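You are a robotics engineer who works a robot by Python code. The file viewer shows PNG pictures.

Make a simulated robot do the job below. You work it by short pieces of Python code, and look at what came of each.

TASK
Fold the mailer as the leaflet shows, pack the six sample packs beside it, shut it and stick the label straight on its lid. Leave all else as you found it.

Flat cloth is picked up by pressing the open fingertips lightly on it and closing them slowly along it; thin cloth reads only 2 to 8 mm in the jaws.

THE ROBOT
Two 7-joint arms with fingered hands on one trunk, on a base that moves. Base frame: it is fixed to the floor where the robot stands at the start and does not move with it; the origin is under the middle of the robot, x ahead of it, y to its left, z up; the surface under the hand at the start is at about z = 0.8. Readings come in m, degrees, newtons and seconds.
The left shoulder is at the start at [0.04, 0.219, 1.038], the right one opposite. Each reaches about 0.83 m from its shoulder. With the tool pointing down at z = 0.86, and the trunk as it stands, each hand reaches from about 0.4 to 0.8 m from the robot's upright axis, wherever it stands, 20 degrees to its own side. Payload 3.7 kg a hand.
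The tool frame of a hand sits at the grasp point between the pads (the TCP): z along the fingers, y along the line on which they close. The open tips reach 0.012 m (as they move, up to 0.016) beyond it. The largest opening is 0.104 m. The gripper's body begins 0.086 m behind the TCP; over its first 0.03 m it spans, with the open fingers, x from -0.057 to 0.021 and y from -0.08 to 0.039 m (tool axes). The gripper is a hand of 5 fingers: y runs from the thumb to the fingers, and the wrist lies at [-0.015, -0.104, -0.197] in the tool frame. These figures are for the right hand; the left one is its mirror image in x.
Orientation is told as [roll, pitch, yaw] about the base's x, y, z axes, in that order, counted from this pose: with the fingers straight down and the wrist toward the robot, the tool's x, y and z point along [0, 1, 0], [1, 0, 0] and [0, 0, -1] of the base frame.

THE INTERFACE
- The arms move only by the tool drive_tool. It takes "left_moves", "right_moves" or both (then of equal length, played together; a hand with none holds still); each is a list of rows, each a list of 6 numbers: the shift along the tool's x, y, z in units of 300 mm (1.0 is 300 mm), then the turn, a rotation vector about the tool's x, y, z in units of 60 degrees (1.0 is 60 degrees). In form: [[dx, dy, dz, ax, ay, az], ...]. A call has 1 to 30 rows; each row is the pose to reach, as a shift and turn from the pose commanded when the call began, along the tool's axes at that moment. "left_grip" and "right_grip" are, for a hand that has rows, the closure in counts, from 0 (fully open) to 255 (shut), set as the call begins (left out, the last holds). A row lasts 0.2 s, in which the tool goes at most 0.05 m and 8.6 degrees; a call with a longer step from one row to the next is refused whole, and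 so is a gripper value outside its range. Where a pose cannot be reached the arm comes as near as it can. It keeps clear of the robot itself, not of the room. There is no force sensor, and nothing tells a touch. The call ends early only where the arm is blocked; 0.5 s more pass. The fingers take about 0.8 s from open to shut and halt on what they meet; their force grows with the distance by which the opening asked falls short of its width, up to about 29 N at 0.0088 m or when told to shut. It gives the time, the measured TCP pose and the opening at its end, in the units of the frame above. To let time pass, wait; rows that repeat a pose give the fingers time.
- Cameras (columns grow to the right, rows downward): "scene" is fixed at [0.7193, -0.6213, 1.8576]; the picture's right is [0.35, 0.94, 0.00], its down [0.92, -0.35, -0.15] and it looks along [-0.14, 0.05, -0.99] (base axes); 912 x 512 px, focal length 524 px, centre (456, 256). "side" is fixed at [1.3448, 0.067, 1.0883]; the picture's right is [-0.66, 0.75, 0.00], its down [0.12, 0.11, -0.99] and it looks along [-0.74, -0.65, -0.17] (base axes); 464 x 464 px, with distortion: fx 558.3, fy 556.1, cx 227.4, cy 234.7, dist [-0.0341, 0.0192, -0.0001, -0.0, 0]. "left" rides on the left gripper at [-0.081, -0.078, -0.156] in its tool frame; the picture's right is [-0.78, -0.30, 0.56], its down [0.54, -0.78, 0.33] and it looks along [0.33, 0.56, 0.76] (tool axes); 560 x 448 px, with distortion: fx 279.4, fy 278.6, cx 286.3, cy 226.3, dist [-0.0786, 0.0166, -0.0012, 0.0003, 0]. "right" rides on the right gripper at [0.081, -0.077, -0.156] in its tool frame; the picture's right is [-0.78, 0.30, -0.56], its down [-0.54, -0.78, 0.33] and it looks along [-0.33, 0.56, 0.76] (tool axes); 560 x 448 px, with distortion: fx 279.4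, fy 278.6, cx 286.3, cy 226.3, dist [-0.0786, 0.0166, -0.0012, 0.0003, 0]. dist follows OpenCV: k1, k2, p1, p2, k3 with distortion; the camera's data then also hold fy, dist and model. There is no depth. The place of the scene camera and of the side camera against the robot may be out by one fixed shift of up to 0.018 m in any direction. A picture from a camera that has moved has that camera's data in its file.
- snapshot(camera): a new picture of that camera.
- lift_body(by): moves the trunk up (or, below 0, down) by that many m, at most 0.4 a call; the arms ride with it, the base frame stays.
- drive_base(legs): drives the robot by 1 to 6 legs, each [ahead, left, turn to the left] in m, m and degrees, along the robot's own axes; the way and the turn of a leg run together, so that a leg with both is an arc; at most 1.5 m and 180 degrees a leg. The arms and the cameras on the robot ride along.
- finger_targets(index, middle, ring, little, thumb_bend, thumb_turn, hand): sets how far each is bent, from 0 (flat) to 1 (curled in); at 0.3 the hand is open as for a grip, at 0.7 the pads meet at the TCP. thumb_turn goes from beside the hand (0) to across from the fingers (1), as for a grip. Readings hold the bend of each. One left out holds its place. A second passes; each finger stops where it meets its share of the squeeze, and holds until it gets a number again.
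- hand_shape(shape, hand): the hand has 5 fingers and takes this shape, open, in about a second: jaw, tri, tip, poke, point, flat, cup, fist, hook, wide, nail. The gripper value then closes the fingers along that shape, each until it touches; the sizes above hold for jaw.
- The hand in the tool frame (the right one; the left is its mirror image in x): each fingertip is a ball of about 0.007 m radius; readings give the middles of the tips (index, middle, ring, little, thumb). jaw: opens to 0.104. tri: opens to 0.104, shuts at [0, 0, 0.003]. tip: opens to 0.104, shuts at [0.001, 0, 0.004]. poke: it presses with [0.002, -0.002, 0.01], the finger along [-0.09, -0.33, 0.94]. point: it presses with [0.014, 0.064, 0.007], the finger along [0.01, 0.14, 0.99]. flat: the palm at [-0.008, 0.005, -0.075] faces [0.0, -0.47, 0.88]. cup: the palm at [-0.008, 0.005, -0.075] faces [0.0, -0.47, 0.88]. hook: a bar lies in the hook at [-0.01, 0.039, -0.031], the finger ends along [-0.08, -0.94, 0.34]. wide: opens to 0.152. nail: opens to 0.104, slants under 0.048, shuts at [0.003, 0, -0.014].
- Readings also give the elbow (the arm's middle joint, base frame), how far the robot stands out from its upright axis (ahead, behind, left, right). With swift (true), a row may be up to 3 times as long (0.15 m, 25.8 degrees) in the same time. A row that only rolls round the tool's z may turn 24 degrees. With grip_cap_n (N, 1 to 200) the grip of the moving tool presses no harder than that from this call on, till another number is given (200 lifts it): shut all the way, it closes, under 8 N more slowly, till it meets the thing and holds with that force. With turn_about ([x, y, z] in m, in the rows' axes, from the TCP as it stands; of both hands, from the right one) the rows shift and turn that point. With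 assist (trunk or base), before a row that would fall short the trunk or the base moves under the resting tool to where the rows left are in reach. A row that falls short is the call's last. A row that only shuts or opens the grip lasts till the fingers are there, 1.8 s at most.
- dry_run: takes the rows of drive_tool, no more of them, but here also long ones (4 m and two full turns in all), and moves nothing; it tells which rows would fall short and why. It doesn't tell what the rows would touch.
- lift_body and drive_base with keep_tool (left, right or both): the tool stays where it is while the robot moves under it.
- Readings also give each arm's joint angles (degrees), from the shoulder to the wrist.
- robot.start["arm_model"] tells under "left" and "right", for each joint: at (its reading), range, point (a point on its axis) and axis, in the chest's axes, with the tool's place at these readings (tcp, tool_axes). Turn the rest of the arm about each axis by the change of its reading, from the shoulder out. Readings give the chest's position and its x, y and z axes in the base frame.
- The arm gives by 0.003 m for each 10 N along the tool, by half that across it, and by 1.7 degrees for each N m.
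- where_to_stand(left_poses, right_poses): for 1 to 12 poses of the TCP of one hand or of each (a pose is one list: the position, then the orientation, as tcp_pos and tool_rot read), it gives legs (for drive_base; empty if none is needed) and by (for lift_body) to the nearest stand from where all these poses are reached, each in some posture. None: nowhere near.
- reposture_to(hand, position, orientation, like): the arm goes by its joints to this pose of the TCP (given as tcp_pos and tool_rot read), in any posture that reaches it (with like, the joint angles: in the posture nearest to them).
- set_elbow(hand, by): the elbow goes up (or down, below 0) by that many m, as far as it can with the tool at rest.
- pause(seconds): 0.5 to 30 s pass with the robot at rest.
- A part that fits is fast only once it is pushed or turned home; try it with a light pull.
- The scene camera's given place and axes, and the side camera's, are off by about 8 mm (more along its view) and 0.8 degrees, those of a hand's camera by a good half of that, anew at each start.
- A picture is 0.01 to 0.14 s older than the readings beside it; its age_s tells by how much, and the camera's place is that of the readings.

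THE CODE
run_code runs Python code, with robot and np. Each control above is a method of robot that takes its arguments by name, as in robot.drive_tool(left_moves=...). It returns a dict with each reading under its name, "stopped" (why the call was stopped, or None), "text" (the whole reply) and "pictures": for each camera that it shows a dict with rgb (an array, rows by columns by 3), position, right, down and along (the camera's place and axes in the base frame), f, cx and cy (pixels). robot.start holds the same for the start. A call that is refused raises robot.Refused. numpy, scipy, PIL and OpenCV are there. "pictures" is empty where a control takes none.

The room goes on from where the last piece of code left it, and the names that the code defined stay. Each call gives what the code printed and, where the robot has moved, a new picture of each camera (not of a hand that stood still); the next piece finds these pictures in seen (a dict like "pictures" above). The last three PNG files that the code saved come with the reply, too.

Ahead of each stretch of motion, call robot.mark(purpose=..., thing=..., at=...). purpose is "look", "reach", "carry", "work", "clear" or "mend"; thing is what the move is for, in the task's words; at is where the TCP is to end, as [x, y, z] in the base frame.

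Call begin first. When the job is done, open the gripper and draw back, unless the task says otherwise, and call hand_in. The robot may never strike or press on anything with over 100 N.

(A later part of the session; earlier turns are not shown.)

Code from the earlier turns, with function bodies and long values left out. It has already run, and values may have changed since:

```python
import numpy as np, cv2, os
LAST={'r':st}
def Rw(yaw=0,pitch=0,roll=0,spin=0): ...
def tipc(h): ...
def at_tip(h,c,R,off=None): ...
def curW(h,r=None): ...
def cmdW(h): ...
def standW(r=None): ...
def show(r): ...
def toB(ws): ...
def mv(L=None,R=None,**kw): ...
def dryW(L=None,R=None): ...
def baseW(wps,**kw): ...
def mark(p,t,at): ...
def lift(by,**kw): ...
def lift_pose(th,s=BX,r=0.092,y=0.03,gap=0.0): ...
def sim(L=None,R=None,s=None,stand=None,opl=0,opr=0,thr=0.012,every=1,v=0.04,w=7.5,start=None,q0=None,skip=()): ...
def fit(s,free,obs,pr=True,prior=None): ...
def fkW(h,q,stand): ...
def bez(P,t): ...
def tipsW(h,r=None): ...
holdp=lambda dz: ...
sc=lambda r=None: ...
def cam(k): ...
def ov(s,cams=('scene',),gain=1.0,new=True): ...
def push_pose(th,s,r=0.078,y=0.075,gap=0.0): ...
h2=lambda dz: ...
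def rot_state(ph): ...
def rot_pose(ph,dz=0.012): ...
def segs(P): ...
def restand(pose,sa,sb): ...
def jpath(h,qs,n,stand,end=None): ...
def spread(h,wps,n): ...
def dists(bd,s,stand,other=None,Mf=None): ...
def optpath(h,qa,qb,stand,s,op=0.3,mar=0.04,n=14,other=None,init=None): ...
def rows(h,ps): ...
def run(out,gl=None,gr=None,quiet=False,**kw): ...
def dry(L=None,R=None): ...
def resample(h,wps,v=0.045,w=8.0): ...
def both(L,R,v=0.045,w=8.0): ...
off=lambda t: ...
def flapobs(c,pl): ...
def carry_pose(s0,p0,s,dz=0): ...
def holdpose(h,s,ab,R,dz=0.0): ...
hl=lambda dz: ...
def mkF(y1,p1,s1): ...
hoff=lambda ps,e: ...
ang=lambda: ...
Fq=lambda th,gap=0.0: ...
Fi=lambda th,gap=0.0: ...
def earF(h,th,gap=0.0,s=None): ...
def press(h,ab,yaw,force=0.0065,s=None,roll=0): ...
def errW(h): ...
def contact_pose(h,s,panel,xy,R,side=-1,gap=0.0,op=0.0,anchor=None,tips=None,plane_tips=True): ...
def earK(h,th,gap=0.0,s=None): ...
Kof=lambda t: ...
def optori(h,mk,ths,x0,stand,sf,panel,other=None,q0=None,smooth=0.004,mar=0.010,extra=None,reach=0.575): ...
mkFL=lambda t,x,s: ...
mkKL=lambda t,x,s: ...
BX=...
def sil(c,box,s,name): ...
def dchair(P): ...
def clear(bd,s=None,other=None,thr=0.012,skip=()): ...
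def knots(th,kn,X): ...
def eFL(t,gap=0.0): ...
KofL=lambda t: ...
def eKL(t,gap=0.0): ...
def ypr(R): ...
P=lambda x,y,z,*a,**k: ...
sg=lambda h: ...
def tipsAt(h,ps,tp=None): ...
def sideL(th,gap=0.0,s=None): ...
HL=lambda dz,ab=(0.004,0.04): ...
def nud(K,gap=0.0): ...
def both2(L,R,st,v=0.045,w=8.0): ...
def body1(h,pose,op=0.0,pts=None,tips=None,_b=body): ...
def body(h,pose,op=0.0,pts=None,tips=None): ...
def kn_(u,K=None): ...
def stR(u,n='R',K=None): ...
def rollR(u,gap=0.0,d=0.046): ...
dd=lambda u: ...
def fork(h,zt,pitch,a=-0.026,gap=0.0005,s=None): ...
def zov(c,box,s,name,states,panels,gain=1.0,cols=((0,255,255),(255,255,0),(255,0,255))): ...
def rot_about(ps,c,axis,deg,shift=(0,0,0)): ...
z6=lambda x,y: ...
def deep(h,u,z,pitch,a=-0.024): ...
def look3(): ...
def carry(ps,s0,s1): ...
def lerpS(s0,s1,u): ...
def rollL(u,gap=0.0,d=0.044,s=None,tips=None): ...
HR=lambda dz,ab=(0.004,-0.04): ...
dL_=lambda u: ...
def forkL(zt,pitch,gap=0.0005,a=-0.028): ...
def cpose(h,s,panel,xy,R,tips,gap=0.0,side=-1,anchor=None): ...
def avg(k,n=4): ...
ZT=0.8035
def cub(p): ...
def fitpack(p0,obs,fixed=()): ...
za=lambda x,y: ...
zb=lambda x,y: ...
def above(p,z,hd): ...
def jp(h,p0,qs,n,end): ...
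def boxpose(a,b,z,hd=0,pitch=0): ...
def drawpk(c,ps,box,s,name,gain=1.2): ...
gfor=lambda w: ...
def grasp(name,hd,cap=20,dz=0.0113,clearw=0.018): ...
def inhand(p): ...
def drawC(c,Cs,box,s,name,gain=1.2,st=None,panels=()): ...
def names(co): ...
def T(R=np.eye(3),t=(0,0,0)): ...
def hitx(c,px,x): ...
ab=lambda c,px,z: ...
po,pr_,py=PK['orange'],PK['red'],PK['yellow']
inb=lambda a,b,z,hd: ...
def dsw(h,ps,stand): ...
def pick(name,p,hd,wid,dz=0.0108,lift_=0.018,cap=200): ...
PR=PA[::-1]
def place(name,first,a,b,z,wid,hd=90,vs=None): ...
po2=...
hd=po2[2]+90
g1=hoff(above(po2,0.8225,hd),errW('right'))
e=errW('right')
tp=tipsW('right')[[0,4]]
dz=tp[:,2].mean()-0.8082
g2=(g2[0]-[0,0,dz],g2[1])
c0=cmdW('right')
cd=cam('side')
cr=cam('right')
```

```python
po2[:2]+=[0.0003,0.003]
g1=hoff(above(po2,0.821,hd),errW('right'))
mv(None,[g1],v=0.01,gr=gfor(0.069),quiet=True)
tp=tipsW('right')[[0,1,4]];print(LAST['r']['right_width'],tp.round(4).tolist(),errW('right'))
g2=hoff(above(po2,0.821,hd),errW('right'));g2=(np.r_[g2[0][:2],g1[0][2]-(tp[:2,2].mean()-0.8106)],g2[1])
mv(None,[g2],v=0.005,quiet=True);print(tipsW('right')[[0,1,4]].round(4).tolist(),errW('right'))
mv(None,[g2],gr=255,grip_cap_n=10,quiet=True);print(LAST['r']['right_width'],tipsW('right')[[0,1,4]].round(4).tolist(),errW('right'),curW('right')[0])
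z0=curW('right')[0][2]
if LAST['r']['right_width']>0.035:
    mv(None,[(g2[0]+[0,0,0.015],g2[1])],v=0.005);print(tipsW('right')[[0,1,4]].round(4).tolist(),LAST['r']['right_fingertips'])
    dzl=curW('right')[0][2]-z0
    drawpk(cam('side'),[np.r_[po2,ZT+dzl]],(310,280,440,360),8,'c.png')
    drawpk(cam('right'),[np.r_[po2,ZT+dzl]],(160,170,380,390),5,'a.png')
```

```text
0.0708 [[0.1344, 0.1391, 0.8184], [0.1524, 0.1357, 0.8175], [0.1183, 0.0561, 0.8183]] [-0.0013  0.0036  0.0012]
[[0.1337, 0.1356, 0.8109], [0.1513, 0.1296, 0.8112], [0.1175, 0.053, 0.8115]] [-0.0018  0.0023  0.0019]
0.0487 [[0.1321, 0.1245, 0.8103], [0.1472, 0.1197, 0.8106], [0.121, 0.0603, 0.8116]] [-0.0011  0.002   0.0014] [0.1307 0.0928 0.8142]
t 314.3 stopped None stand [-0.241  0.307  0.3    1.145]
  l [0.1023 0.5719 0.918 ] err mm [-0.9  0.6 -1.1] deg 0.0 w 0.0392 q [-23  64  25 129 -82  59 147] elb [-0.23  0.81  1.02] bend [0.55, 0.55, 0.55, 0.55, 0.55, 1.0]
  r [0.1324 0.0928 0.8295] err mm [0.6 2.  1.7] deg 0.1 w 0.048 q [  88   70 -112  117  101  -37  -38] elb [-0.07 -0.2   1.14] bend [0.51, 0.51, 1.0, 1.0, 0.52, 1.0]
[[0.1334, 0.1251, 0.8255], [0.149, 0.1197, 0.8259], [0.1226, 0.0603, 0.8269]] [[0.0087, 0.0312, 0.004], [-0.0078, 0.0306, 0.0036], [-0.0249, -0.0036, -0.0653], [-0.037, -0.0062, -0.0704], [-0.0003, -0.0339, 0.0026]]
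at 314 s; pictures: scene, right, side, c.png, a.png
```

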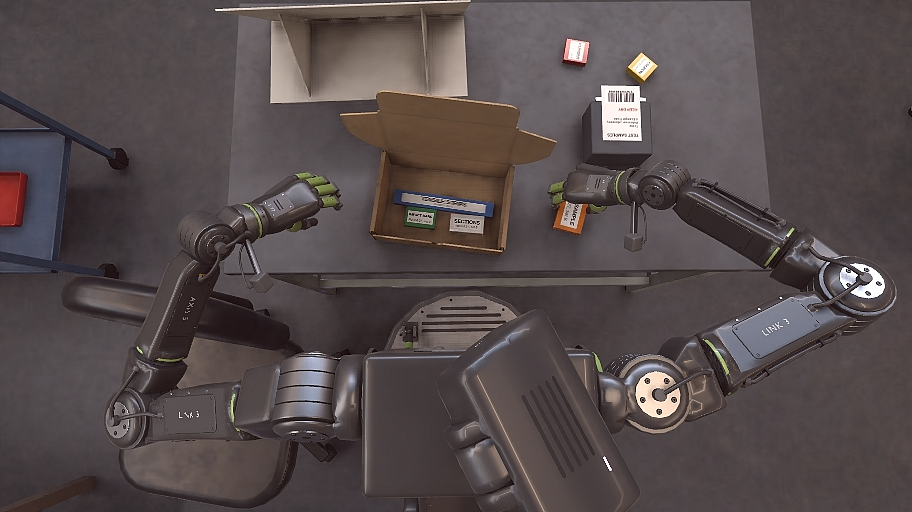

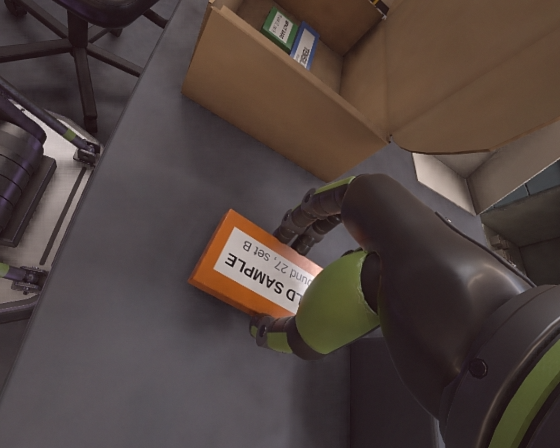

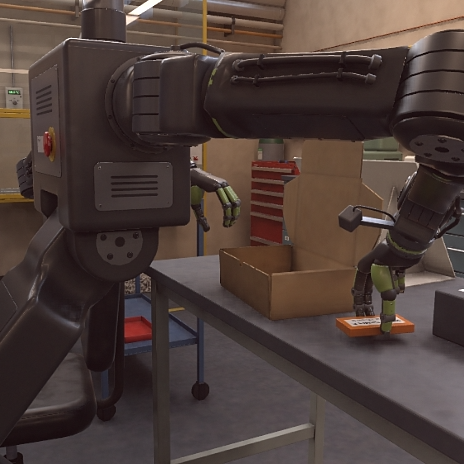

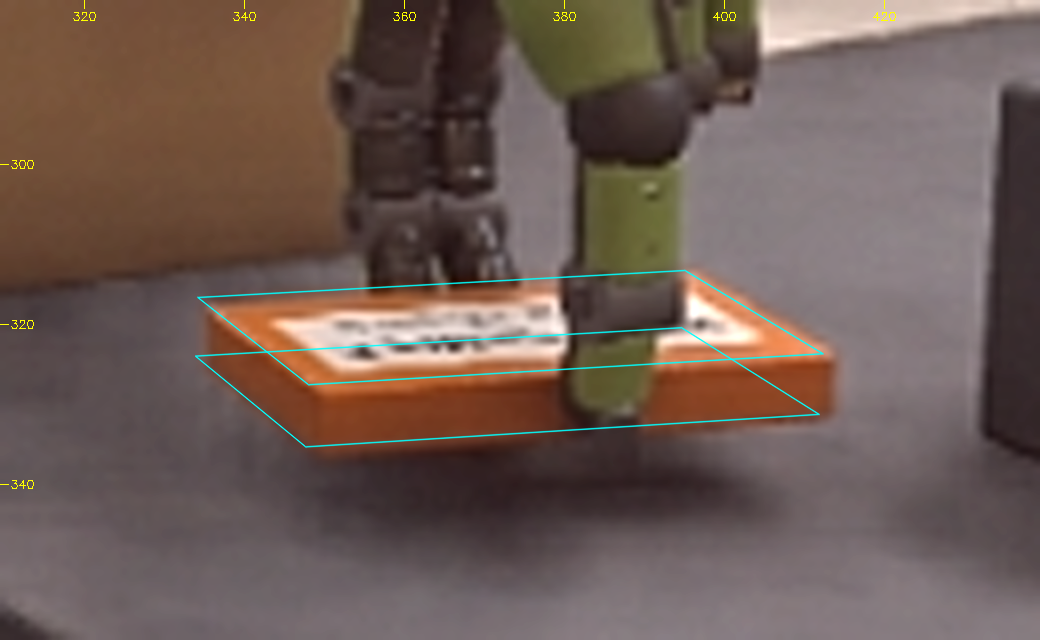

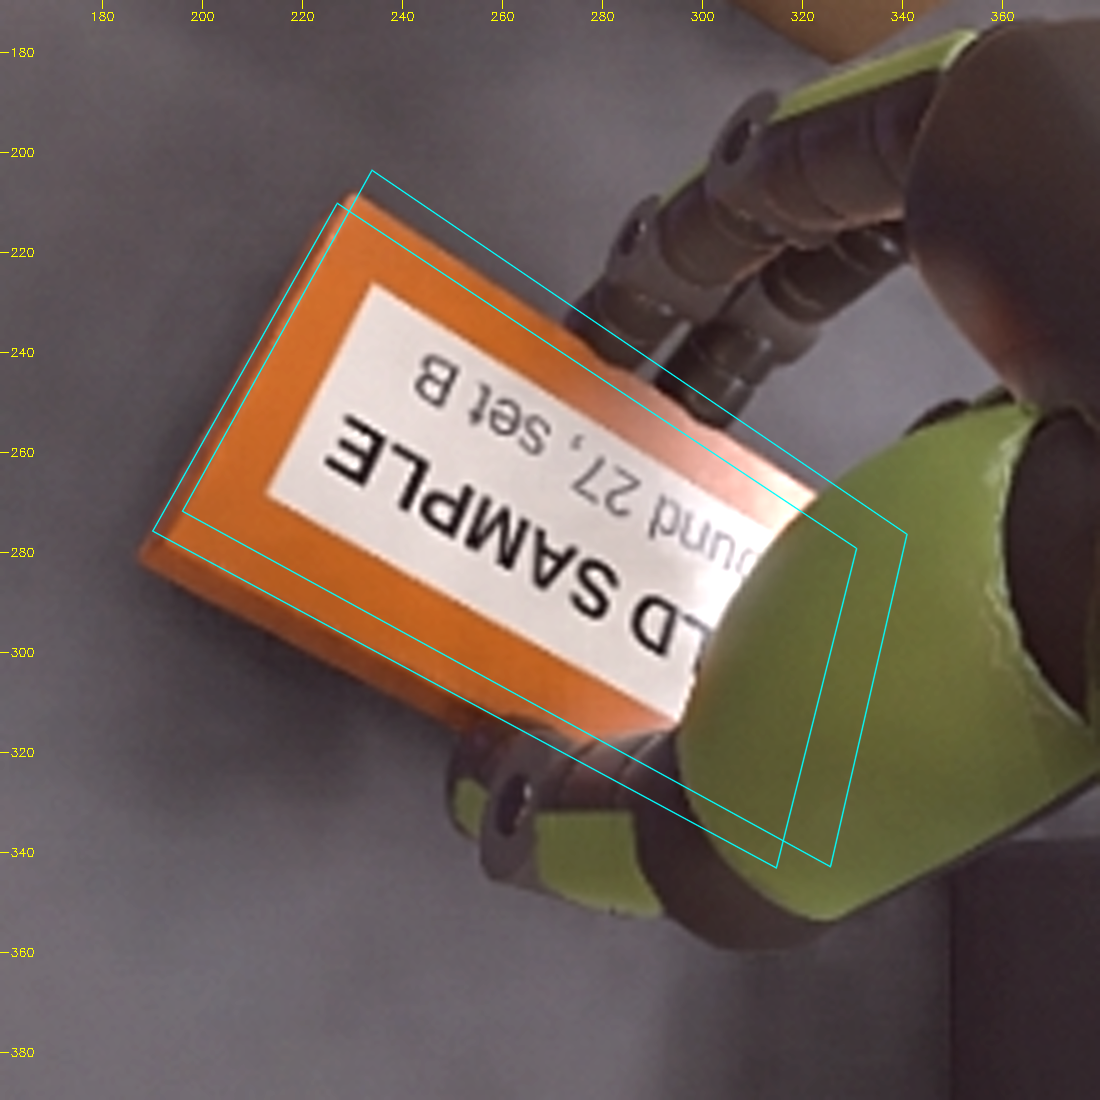

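```python
i0=cam('right')['rgb'].astype(np.float32)
show(robot.pause(seconds=2.0));print(LAST['r']['right_fingertips'])
i1=cam('right')['rgb'].astype(np.float32)
def shift(i0,i1,box):
    x0,y0,x1,y1=box;a=cv2.cvtColor(i0[y0:y1,x0:x1],cv2.COLOR_RGB2GRAY);b=cv2.cvtColor(i1[y0:y1,x0:x1],cv2.COLOR_RGB2GRAY)
    w=np.eye(2,3,dtype=np.float32);cc,w=cv2.findTransformECC(a,b,w,cv2.MOTION_TRANSLATION,(3,100,1e-5));return w[:,2].round(2),round(cc,3)
print(shift(i0,i1,(215,235,250,275)),shift(i0,i1,(255,265,290,305)),shift(i0,i1,(275,205,310,235)))
drawpk(cam('right'),[np.r_[po2,ZT+dzl]],(160,170,380,390),5,'a.png')
```

```text
t 316.3 stopped None stand [-0.241  0.307  0.3    1.145]
  l [0.1023 0.5719 0.918 ] err mm [-0.9  0.6 -1.1] deg 0.0 w 0.0392 q [-23  64  25 129 -82  59 147] elb [-0.23  0.81  1.02] bend [0.55, 0.55, 0.55, 0.55, 0.55, 1.0]
  r [0.1322 0.0928 0.8295] err mm [0.3 2.  1.7] deg 0.1 w 0.0484 q [  88   70 -112  117  101  -37  -38] elb [-0.07 -0.2   1.14] bend [0.51, 0.52, 1.0, 1.0, 0.52, 1.0]
[[0.0087, 0.0312, 0.004], [-0.0094, 0.0303, 0.0044], [-0.0249, -0.0036, -0.0653], [-0.037, -0.0062, -0.0704], [0.0009, -0.0338, 0.0031]]
(array([-0.24, -1.  ], dtype=float32), 0.982) (array([-0.55, -0.23], dtype=float32), 0.971) (array([0.08, 0.04], dtype=float32), 0.996)
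at 316 s; pictures: scene, side, a.png
```

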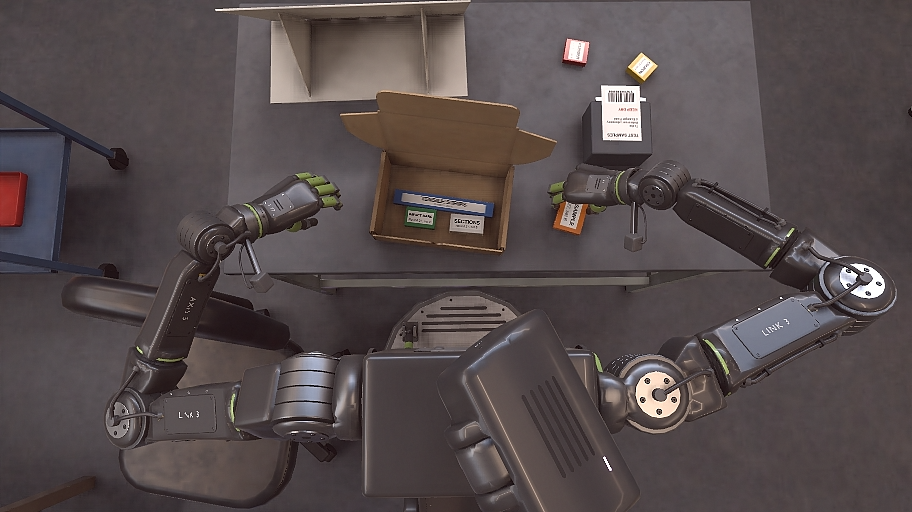

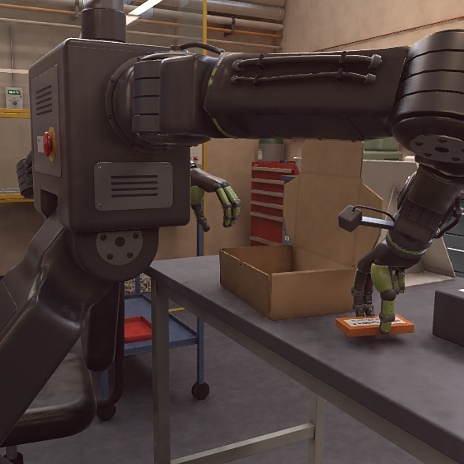

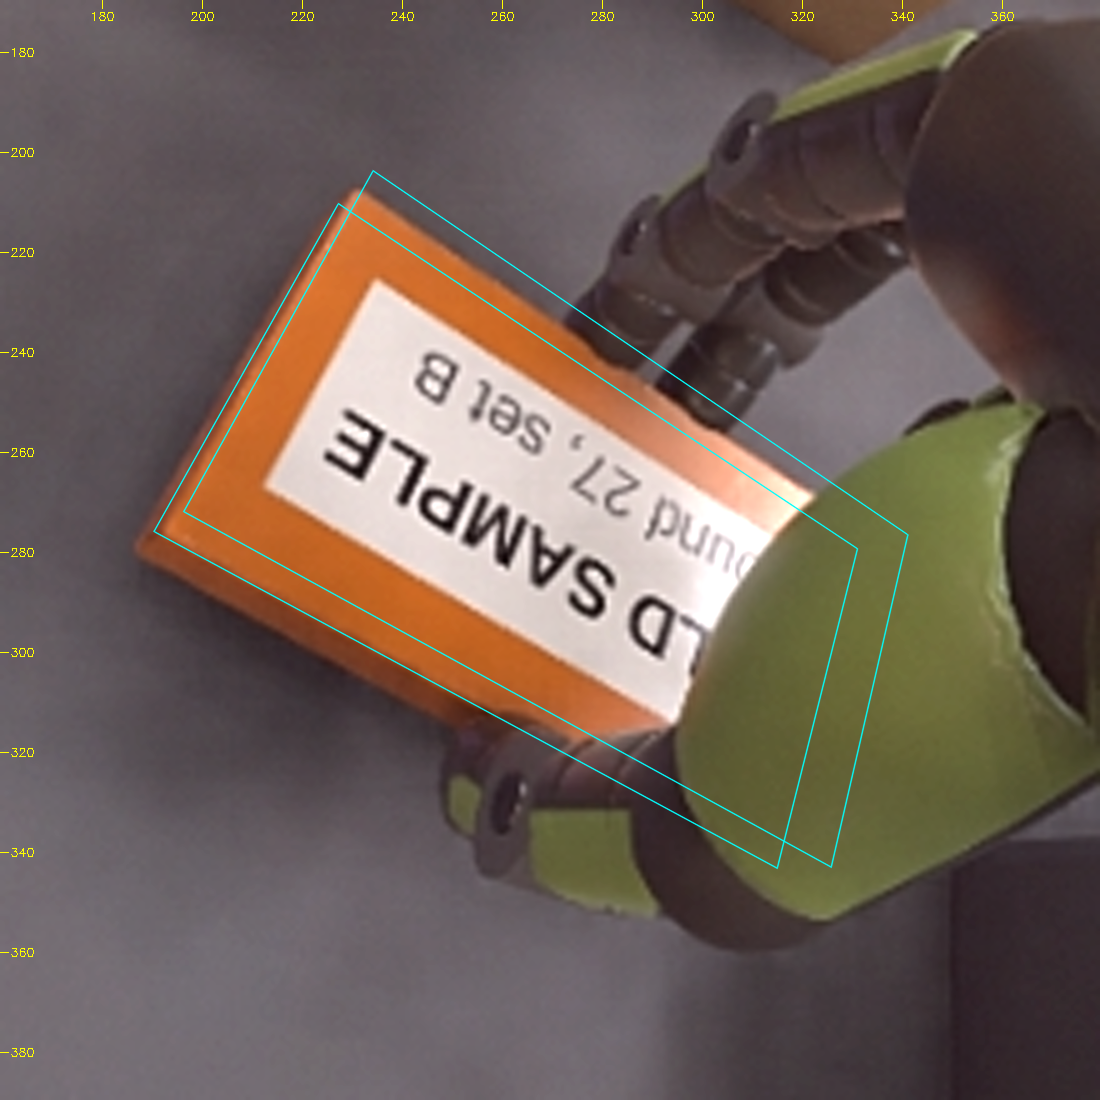

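```python
e=np.array([-0.0003,0.0015,0.001])
a_,b_,z_=0.002,0.044,0.8300
path=[P(0.126,0.097,0.85,hd+1),P(0.112,0.125,0.89,hd+4),P(0.104,0.175,0.908,80),P(0.112,0.26,0.909,82),hoff(boxpose(a_-0.006,b_-0.03,0.907,90),e),hoff(boxpose(a_-0.001,b_-0.005,0.885,90),e),hoff(boxpose(a_,b_,z_+0.012,90),e)]
assert dryW(None,path);sim(None,path,s=BX,every=2,opr=0.055,thr=0.015)
mark('carry','orange sample pack',boxpose(a_,b_,z_)[0])
mv(None,path,v=[0.012,0.022,0.028,0.03,0.028,0.02,0.016],quiet=True)
e=errW('right');print(e,LAST['r']['right_width'])
if LAST['r']['right_width']>0.035: mv(None,[hoff(boxpose(a_,b_,z_,90),e)],v=0.007)
print(tipsW('right')[[0,1,4]].round(4).tolist())
```

```text
DRY: every row is in reach
0 r [0.126 0.097 0.85 ] [  89   72 -109  120  102  -40  -37] 
2 r [0.112 0.125 0.89 ] [  91   71 -104  125  101  -46  -31] 
4 r [0.104 0.175 0.908] [  92   63 -101  128   97  -47  -21] 
6 r [0.109 0.232 0.909] [ 90  52 -99 126  91 -46 -10] sR/tip:14 rR/tip:14 iR/tip:14
8 r [0.119 0.296 0.908] [ 89  39 -97 121  86 -46   0] 
10 r [0.134 0.367 0.906] [ 88  25 -96 111  82 -47   6] 
12 r [0.143 0.394 0.862] [ 82  20 -97 104  77 -45   5] 
13 r [0.144 0.396 0.841] [ 79  19 -98 103  75 -44   4] 
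[-0.0002  0.0021  0.0022] 0.0484
t 322.0 stopped None stand [-0.24   0.308  0.3    1.151]
  l [0.1033 0.5719 0.9192] err mm [0.1 0.7 0.1] deg 0.1 w 0.0392 q [-23  64  24 129 -83  58 146] elb [-0.24  0.82  1.02] bend [0.55, 0.55, 0.55, 0.55, 0.55, 1.0]
  r [0.1434 0.3975 0.8303] err mm [-0.5  2.   2.5] deg 0.3 w 0.0485 q [  86   17 -109  102   76  -34    9] elb [0.11 0.02 1.13] bend [0.51, 0.52, 1.0, 1.0, 0.52, 1.0]
[[0.1393, 0.4296, 0.8263], [0.1571, 0.4261, 0.826], [0.1387, 0.3641, 0.8275]]
at 322 s; pictures: scene, right, side
```

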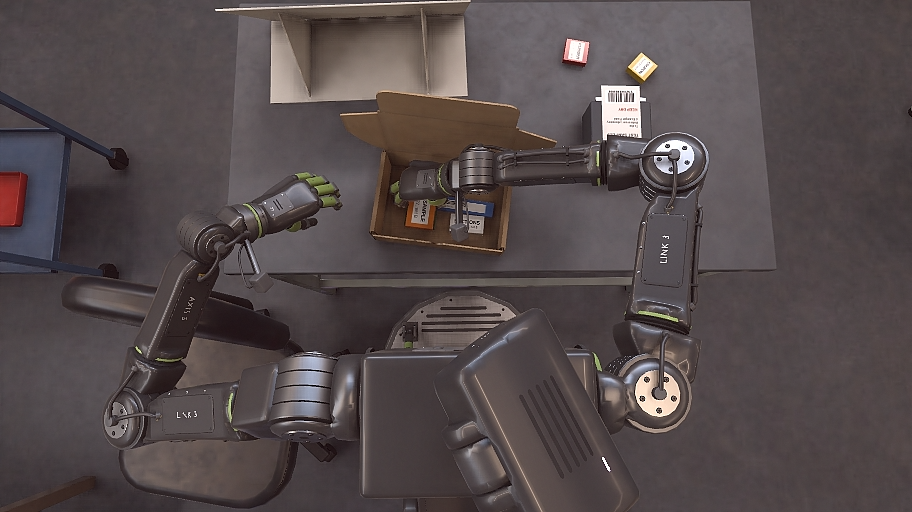

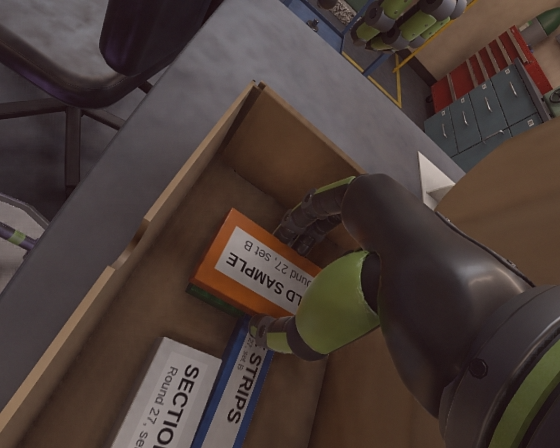

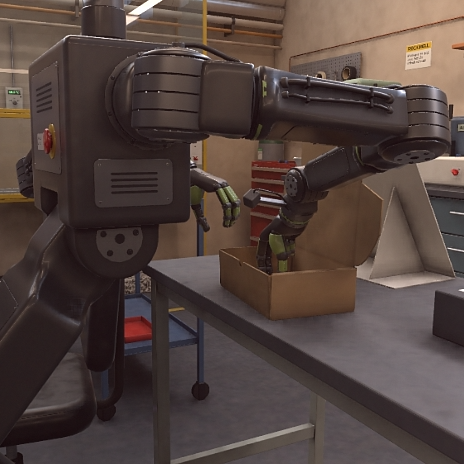

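```python
c0=cmdW('right')
path=[(c0[0]+[0,0,0.025],c0[1]),boxpose(-0.005,0.03,0.905,90)]+PR+[P(0.36,0.05,0.92,15),above(pr_,0.868,-11)]
ok=dryW(None,path);q=sim(None,path+[above(pr_,0.815,-11)],s=BX,every=3,opr=0.07,thr=0.015)
assert ok
mark('clear','orange sample pack',c0[0]+[0,0,0.075])
mv(None,[c0],gr=gfor(0.066),quiet=True);print(LAST['r']['right_width'])
mark('reach','red sample pack',[pr_[0],pr_[1],0.815])
mv(None,path,v=[0.018,0.04,0.045,0.045,0.045,0.04])
drawpk(cam('right'),[pr_],(160,190,380,390),5,'a.png')
```

```text
DRY: every row is in reach
0 r [0.144 0.395 0.853] [  88   18 -106  103   79  -37    8] 
3 r [0.127 0.348 0.908] [  92   29 -101  115   84  -43    6] 
6 r [0.105 0.237 0.915] [  91   52 -100  127   91  -46   -9] 
9 r [0.116 0.135 0.919] [ 89  70 -96 126 102 -50 -28] 
12 r [0.163 0.068 0.92 ] [ 87  76 -93 116 105 -51 -31] 
15 r [0.248 0.06  0.92 ] [ 87  67 -93 106  91 -48  -5] 
18 r [0.332 0.053 0.92 ] [ 87  56 -93  93  77 -50  19] 
21 r [0.418 0.058 0.894] [ 85  40 -92  71  66 -52  39] 
24 r [0.475 0.065 0.841] [ 79  23 -91  44  62 -49  44] 
25 r [0.475 0.065 0.815] [ 76  22 -91  41  61 -47  43] table/tip:0
0.0656
t 328.8 stopped None stand [-0.238  0.308  0.3    1.146]
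  l [0.1039 0.5723 0.9191] err mm [0.7 1.  0. ] deg 0.1 w 0.0392 q [-24  64  25 130 -82  59 147] elb [-0.24  0.81  1.02] bend [0.55, 0.55, 0.55, 0.55, 0.55, 1.0]
  r [0.4758 0.0683 0.8711] err mm [0.8 2.9 3.1] deg 0.5 w 0.0656 q [  90   23 -110   47   77  -47   47] elb [ 0.1  -0.02  1.14] bend [0.44, 0.44, 0.95, 0.96, 0.45, 0.99]
at 329 s; pictures: scene, right, side, a.png
```

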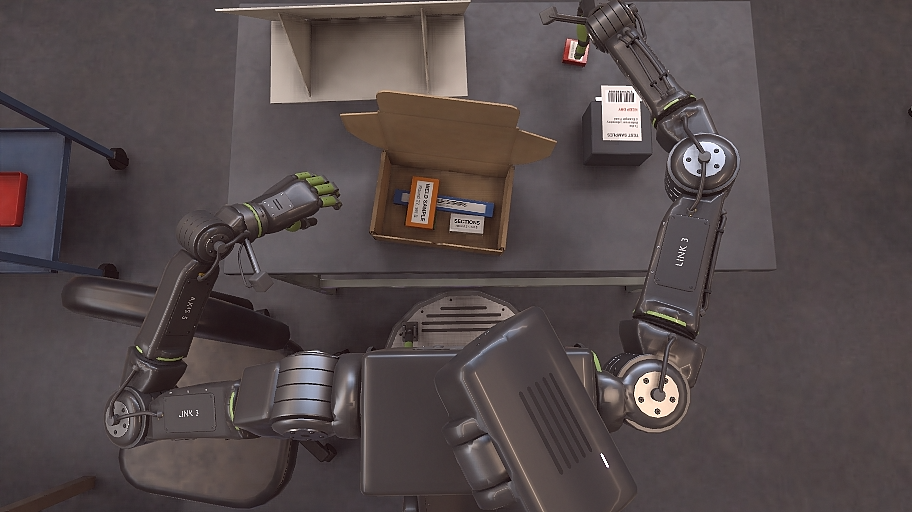

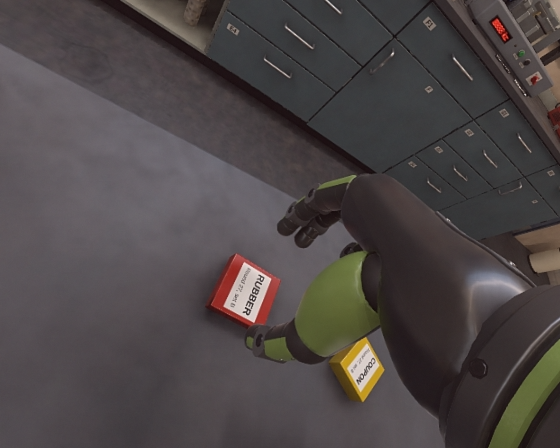

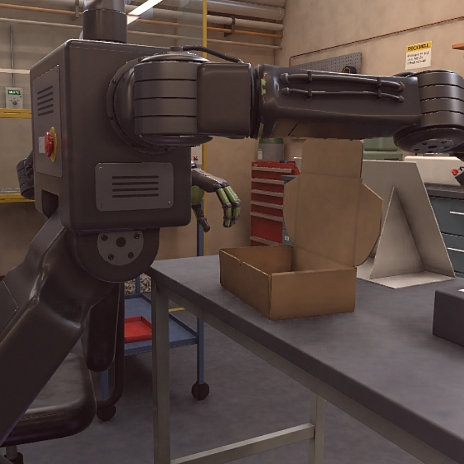

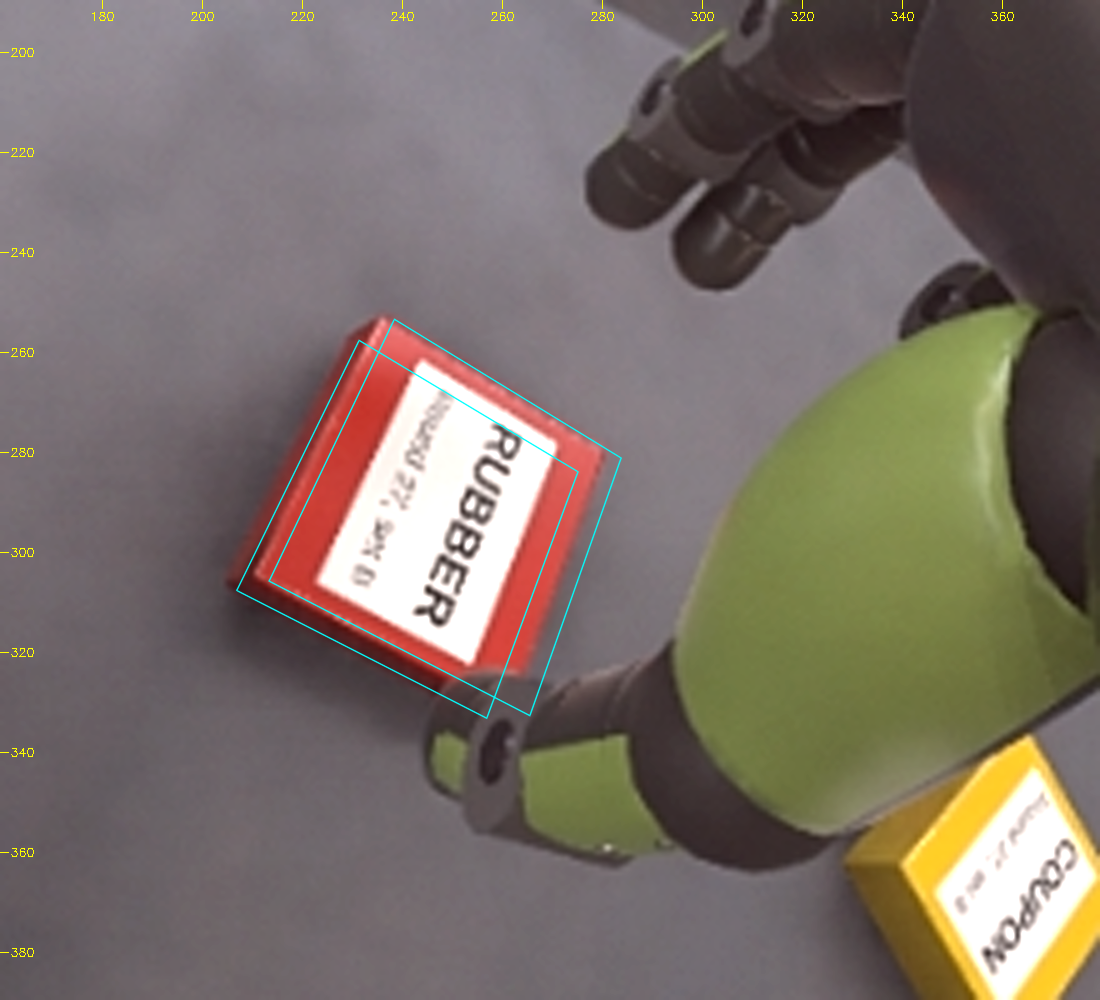

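```python
cr=cam('right')
pr2=fitpack(pr_[:6],[(cr,'t',(236,252.5)),(cr,'t',(280.5,280)),(cr,'t',(210,304.5)),(cr,'b',(229,257)),(cr,'b',(204.5,306))],fixed=(5,))
def pick(name,p,hd,wid,lift_=0.015,cap=10,tz=0.8108):
    g1=hoff(above(p,0.823,hd),errW('right'))
    mark('reach',name+' sample pack',[p[0],p[1],0.815])
    mv(None,[(g1[0]+[0,0,0.012],g1[1]),g1],v=[0.025,0.012],gr=gfor(wid+0.016),quiet=True)
    tp=tipsW('right')[[0,1,4]]
    g2=hoff(above(p,0.821,hd),errW('right'));g2=(np.r_[g2[0][:2],g1[0][2]-(tp[:2,2].mean()-tz)],g2[1])
    mv(None,[g2],v=0.006,quiet=True);print(tipsW('right')[[0,1,4]].round(4).tolist(),errW('right'))
    mv(None,[g2],gr=255,grip_cap_n=cap,quiet=True);print(LAST['r']['right_width'],tipsW('right')[[0,1,4]].round(4).tolist(),curW('right')[0])
    z0=curW('right')[0][2]
    if LAST['r']['right_width']>wid-0.02:
        mark('carry',name+' sample pack',boxpose(-0.015,0.0,0.84)[0])
        mv(None,[(g2[0]+[0,0,lift_],g2[1])],v=0.006);print(tipsW('right')[[0,1,4]].round(4).tolist())
        drawpk(cam('right'),[np.r_[p[:6],ZT+curW('right')[0][2]-z0]],(160,170,380,390),5,'a.png')
    return z0
z0=pick('red',pr2,pr2[2],0.049)
```

```text
[  0.4752   0.0684 -11.4014   0.0487   0.0492   0.0151] [0.1 0.1 0.5 0.2 0.5]
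[[0.514, 0.0695, 0.8103], [0.5118, 0.0519, 0.8102], [0.433, 0.0774, 0.8112]] [-0.0005  0.0013  0.0013]
0.0449 [[0.5039, 0.0715, 0.8099], [0.5, 0.0546, 0.8092], [0.4438, 0.0745, 0.8107]] [0.4739 0.0682 0.8137]
t 333.2 stopped None stand [-0.24   0.306  0.3    1.144]
  l [0.1035 0.5718 0.9192] err mm [0.3 0.6 0.1] deg 0.1 w 0.0392 q [-23  64  25 130 -82  59 147] elb [-0.23  0.81  1.02] bend [0.55, 0.55, 0.55, 0.55, 0.55, 1.0]
  r [0.4739 0.0688 0.831 ] err mm [-0.7  1.7  3.4] deg 0.4 w 0.0446 q [  86   21 -112   44   77  -43   49] elb [ 0.1  -0.01  1.12] bend [0.53, 0.53, 1.0, 1.0, 0.53, 1.0]
[[0.5035, 0.0711, 0.8271], [0.5002, 0.054, 0.8272], [0.4438, 0.075, 0.828]]
at 333 s; pictures: scene, right, side, a.png
```

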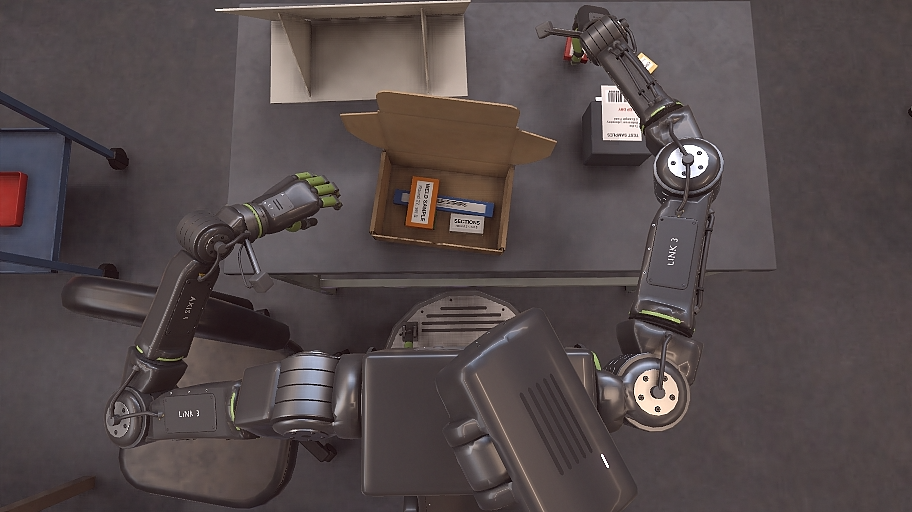

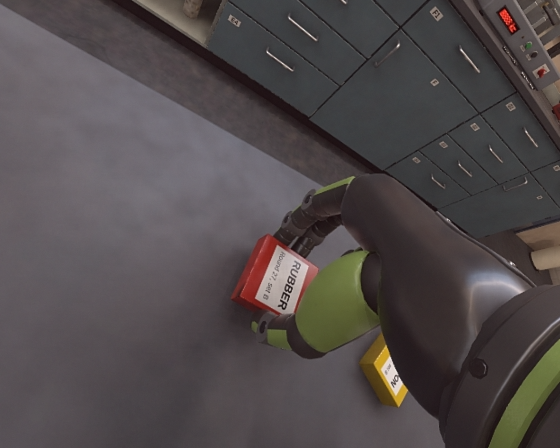

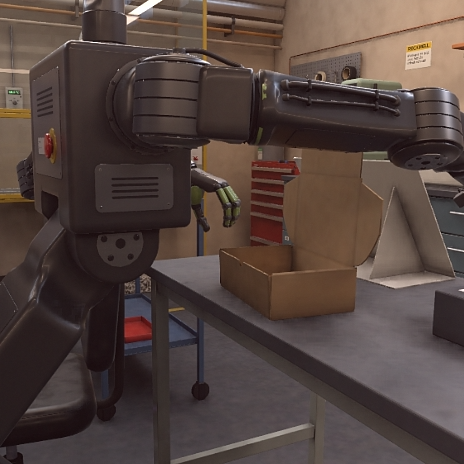

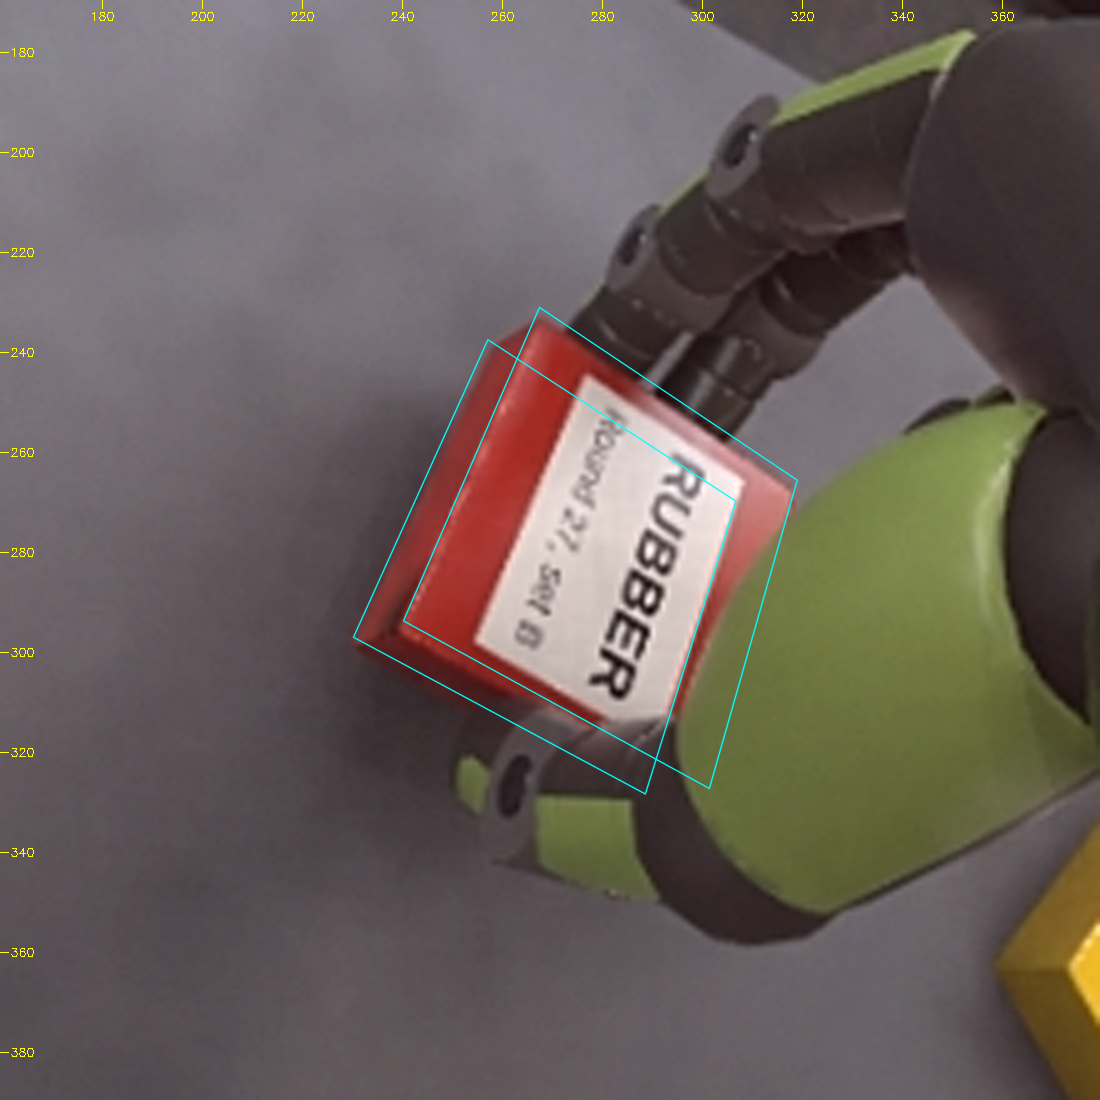

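```python
def place(name,first,vs,a_,b_,z_,wid):
    e=np.array([-0.0003,0.0018,0.002])
    path=first+[P(0.17,0.072,0.914,64),P(0.122,0.115,0.913,75),P(0.102,0.19,0.912,81),hoff(boxpose(a_-0.003,max(b_-0.03,-0.075),0.909,90),e),hoff(boxpose(a_,b_-0.004,0.888,90),e),hoff(boxpose(a_,b_,z_+0.011,90),e)]
    assert dryW(None,path);sim(None,path,s=BX,every=3,opr=wid,thr=0.015)
    mark('carry',name+' sample pack',boxpose(a_,b_,z_)[0])
    mv(None,path,v=vs+[0.035,0.033,0.033,0.033,0.02,0.016],w=6.5,quiet=True)
    e=errW('right');print(e,LAST['r']['right_width'])
    if LAST['r']['right_width']>wid-0.02: mv(None,[hoff(boxpose(a_,b_,z_,90),e)],v=0.007)
    print(tipsW('right')[[0,1,4]].round(4).tolist())
place('red',[P(0.468,0.068,0.86,-8),P(0.42,0.066,0.90,4),P(0.36,0.064,0.914,18)],[0.015,0.03,0.035],-0.014,0.044,0.8418,0.049)
```

```text
DRY: every row is in reach
0 r [0.468 0.068 0.86 ] [  89   25 -110   50   76  -45   46] 
3 r [0.39  0.065 0.907] [  94   44 -104   79   75  -46   33] 
6 r [0.306 0.066 0.914] [  93   58 -100   97   84  -46   11] 
9 r [0.224 0.07  0.914] [ 90  68 -96 109  96 -48 -13] 
12 r [0.146 0.094 0.914] [ 87  74 -93 120 103 -51 -29] 
15 r [0.102 0.19  0.912] [ 85  61 -92 128  94 -50 -17] 
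18 r [0.113 0.297 0.909] [ 85  39 -92 122  83 -50   2] 
21 r [0.128 0.394 0.886] [ 82  21 -93 109  76 -51   9] 
22 r [0.128 0.398 0.851] [ 77  20 -94 106  71 -48   8] 
[-0.      0.0016  0.0011] 0.0442
t 342.6 stopped None stand [-0.24   0.307  0.3    1.147]
  l [0.1023 0.5728 0.9191] err mm [-0.9  1.5  0. ] deg 0.1 w 0.0392 q [-23  64  24 129 -83  59 147] elb [-0.24  0.81  1.02] bend [0.55, 0.55, 0.55, 0.55, 0.55, 1.0]
  r [0.1262 0.3994 0.8453] err mm [-1.8  1.1  4.6] deg 0.4 w 0.0434 q [  89   16 -109  106   75  -35   14] elb [0.11 0.02 1.14] bend [0.53, 0.53, 1.0, 1.0, 0.53, 1.0]
[[0.1216, 0.43, 0.8412], [0.1385, 0.4266, 0.8412], [0.1215, 0.369, 0.842]]
at 343 s; pictures: scene, right, side
```

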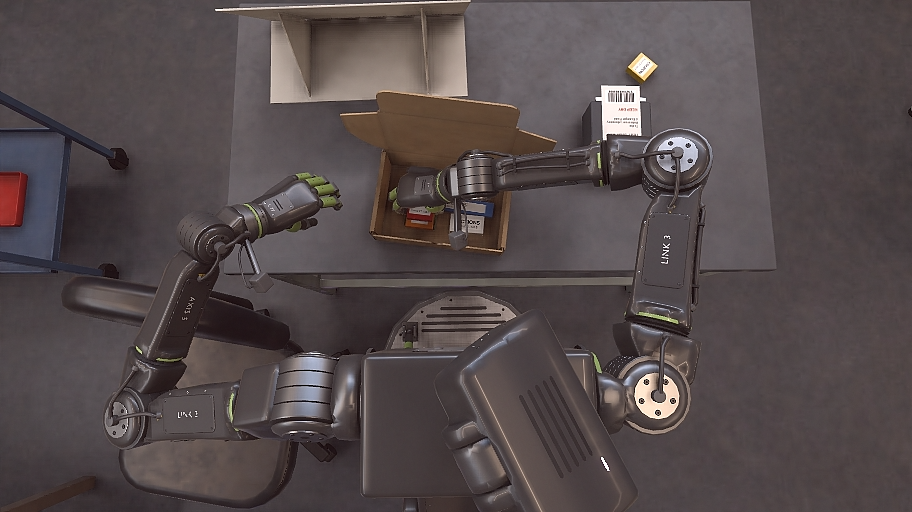

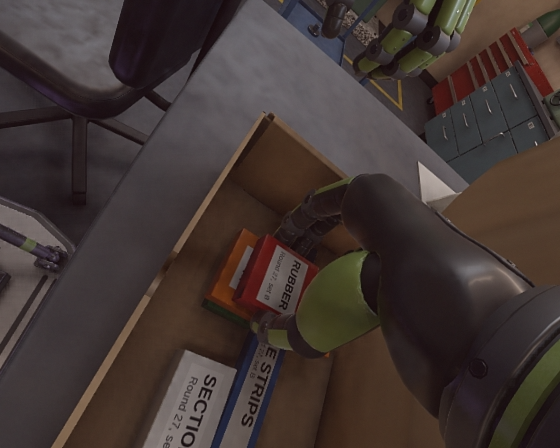

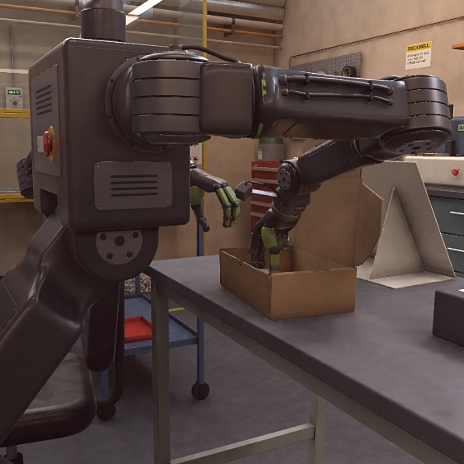

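```python
c0=cmdW('right');c0=(c0[0]+[0,0,0.002],c0[1])
path=[(c0[0]+[0,0,0.025],c0[1]),boxpose(-0.018,0.03,0.907,90)]+PR+[P(0.36,-0.05,0.925,-10),P(0.425,-0.072,0.905,-35),above(py,0.868,-43.6)]
ok=dryW(None,path+[above(py,0.812,-43.6)]);q=sim(None,path+[above(py,0.815,-43.6)],s=BX,every=2,opr=0.063,thr=0.03)
assert ok
```

```text
DRY: every row is in reach
0 r [0.128 0.398 0.868] [  91   18 -107  107   78  -37   13] 
2 r [0.122 0.386 0.907] [  94   21 -103  112   82  -41   12] 
4 r [0.112 0.312 0.911] [  94   36 -102  121   84  -43    5] 
6 r [0.103 0.237 0.916] [  93   51 -101  127   91  -45   -8] eFR/tip:27 sR/tip:21 rR/tip:21 iR/tip:22
8 r [0.107 0.168 0.919] [ 91  65 -98 128  99 -49 -22] 
10 r [0.126 0.103 0.92 ] [ 89  74 -96 123 105 -52 -33] 
12 r [0.155 0.059 0.92 ] [ 88  78 -94 118 105 -52 -31] 
14 r [0.196 0.037 0.921] [ 88  76 -94 113  97 -49 -16] 
16 r [0.237 0.015 0.922] [ 88  74 -93 109  87 -48   1] 
18 r [ 0.278 -0.006  0.923] [ 88  70 -92 103  78 -50  18] 
20 r [ 0.319 -0.028  0.924] [ 87  65 -92  96  69 -54  34] 
22 r [ 0.36  -0.05   0.925] [ 87  58 -91  86  63 -59  46] 
24 r [ 0.392 -0.061  0.915] [ 86  51 -91  76  58 -63  56] 
26 r [ 0.425 -0.072  0.905] [ 85  42 -90  62  56 -66  64] 
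28 r [ 0.437 -0.074  0.868] [ 81  36 -90  52  53 -66  71] 
30 r [ 0.437 -0.074  0.815] [ 76  33 -90  47  51 -60  72] table/tip:0 table/fing:21
at 343 s; pictures: scene, side
```

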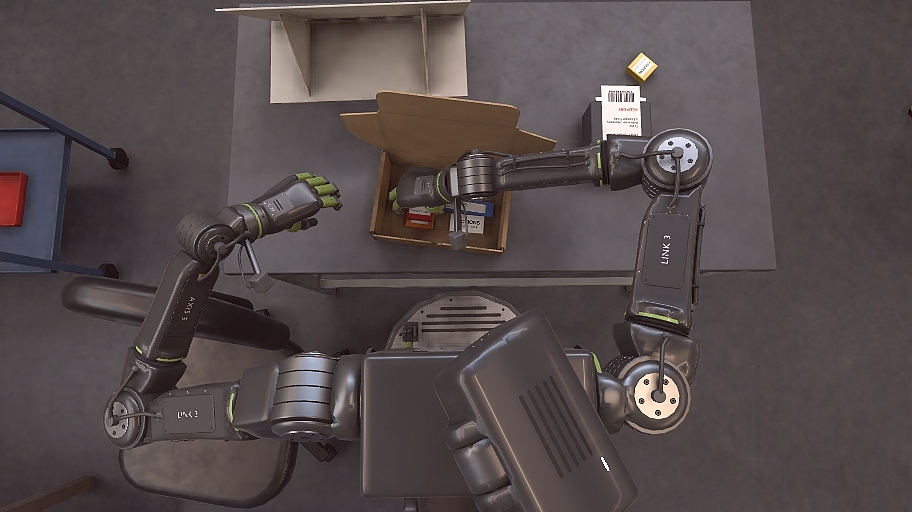

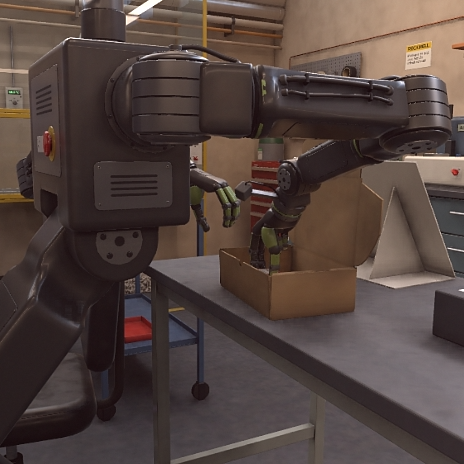

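```python
mark('clear','red sample pack',c0[0]+[0,0,0.065])
mv(None,[c0],gr=gfor(0.062),quiet=True);print(LAST['r']['right_width'])
mark('reach','yellow sample pack',[py[0],py[1],0.815])
mv(None,path,v=[0.018,0.04,0.045,0.045,0.045,0.04,0.03])
drawpk(cam('right'),[py],(160,190,380,390),5,'a.png')
```

```text
0.0504
t 349.9 stopped None stand [-0.239  0.307  0.3    1.151]
  l [0.1028 0.5724 0.9192] err mm [-0.4  1.1  0.1] deg 0.0 w 0.0392 q [-24  64  24 129 -83  58 146] elb [-0.24  0.81  1.02] bend [0.55, 0.55, 0.55, 0.55, 0.55, 1.0]
  r [ 0.4356 -0.0728  0.8699] err mm [-1.2  1.4  1.9] deg 0.1 w 0.0623 q [  90   34 -109   53   64  -60   76] elb [ 0.07 -0.08  1.14] bend [0.46, 0.46, 0.95, 0.96, 0.46, 1.0]
at 350 s; pictures: scene, right, side, a.png
```

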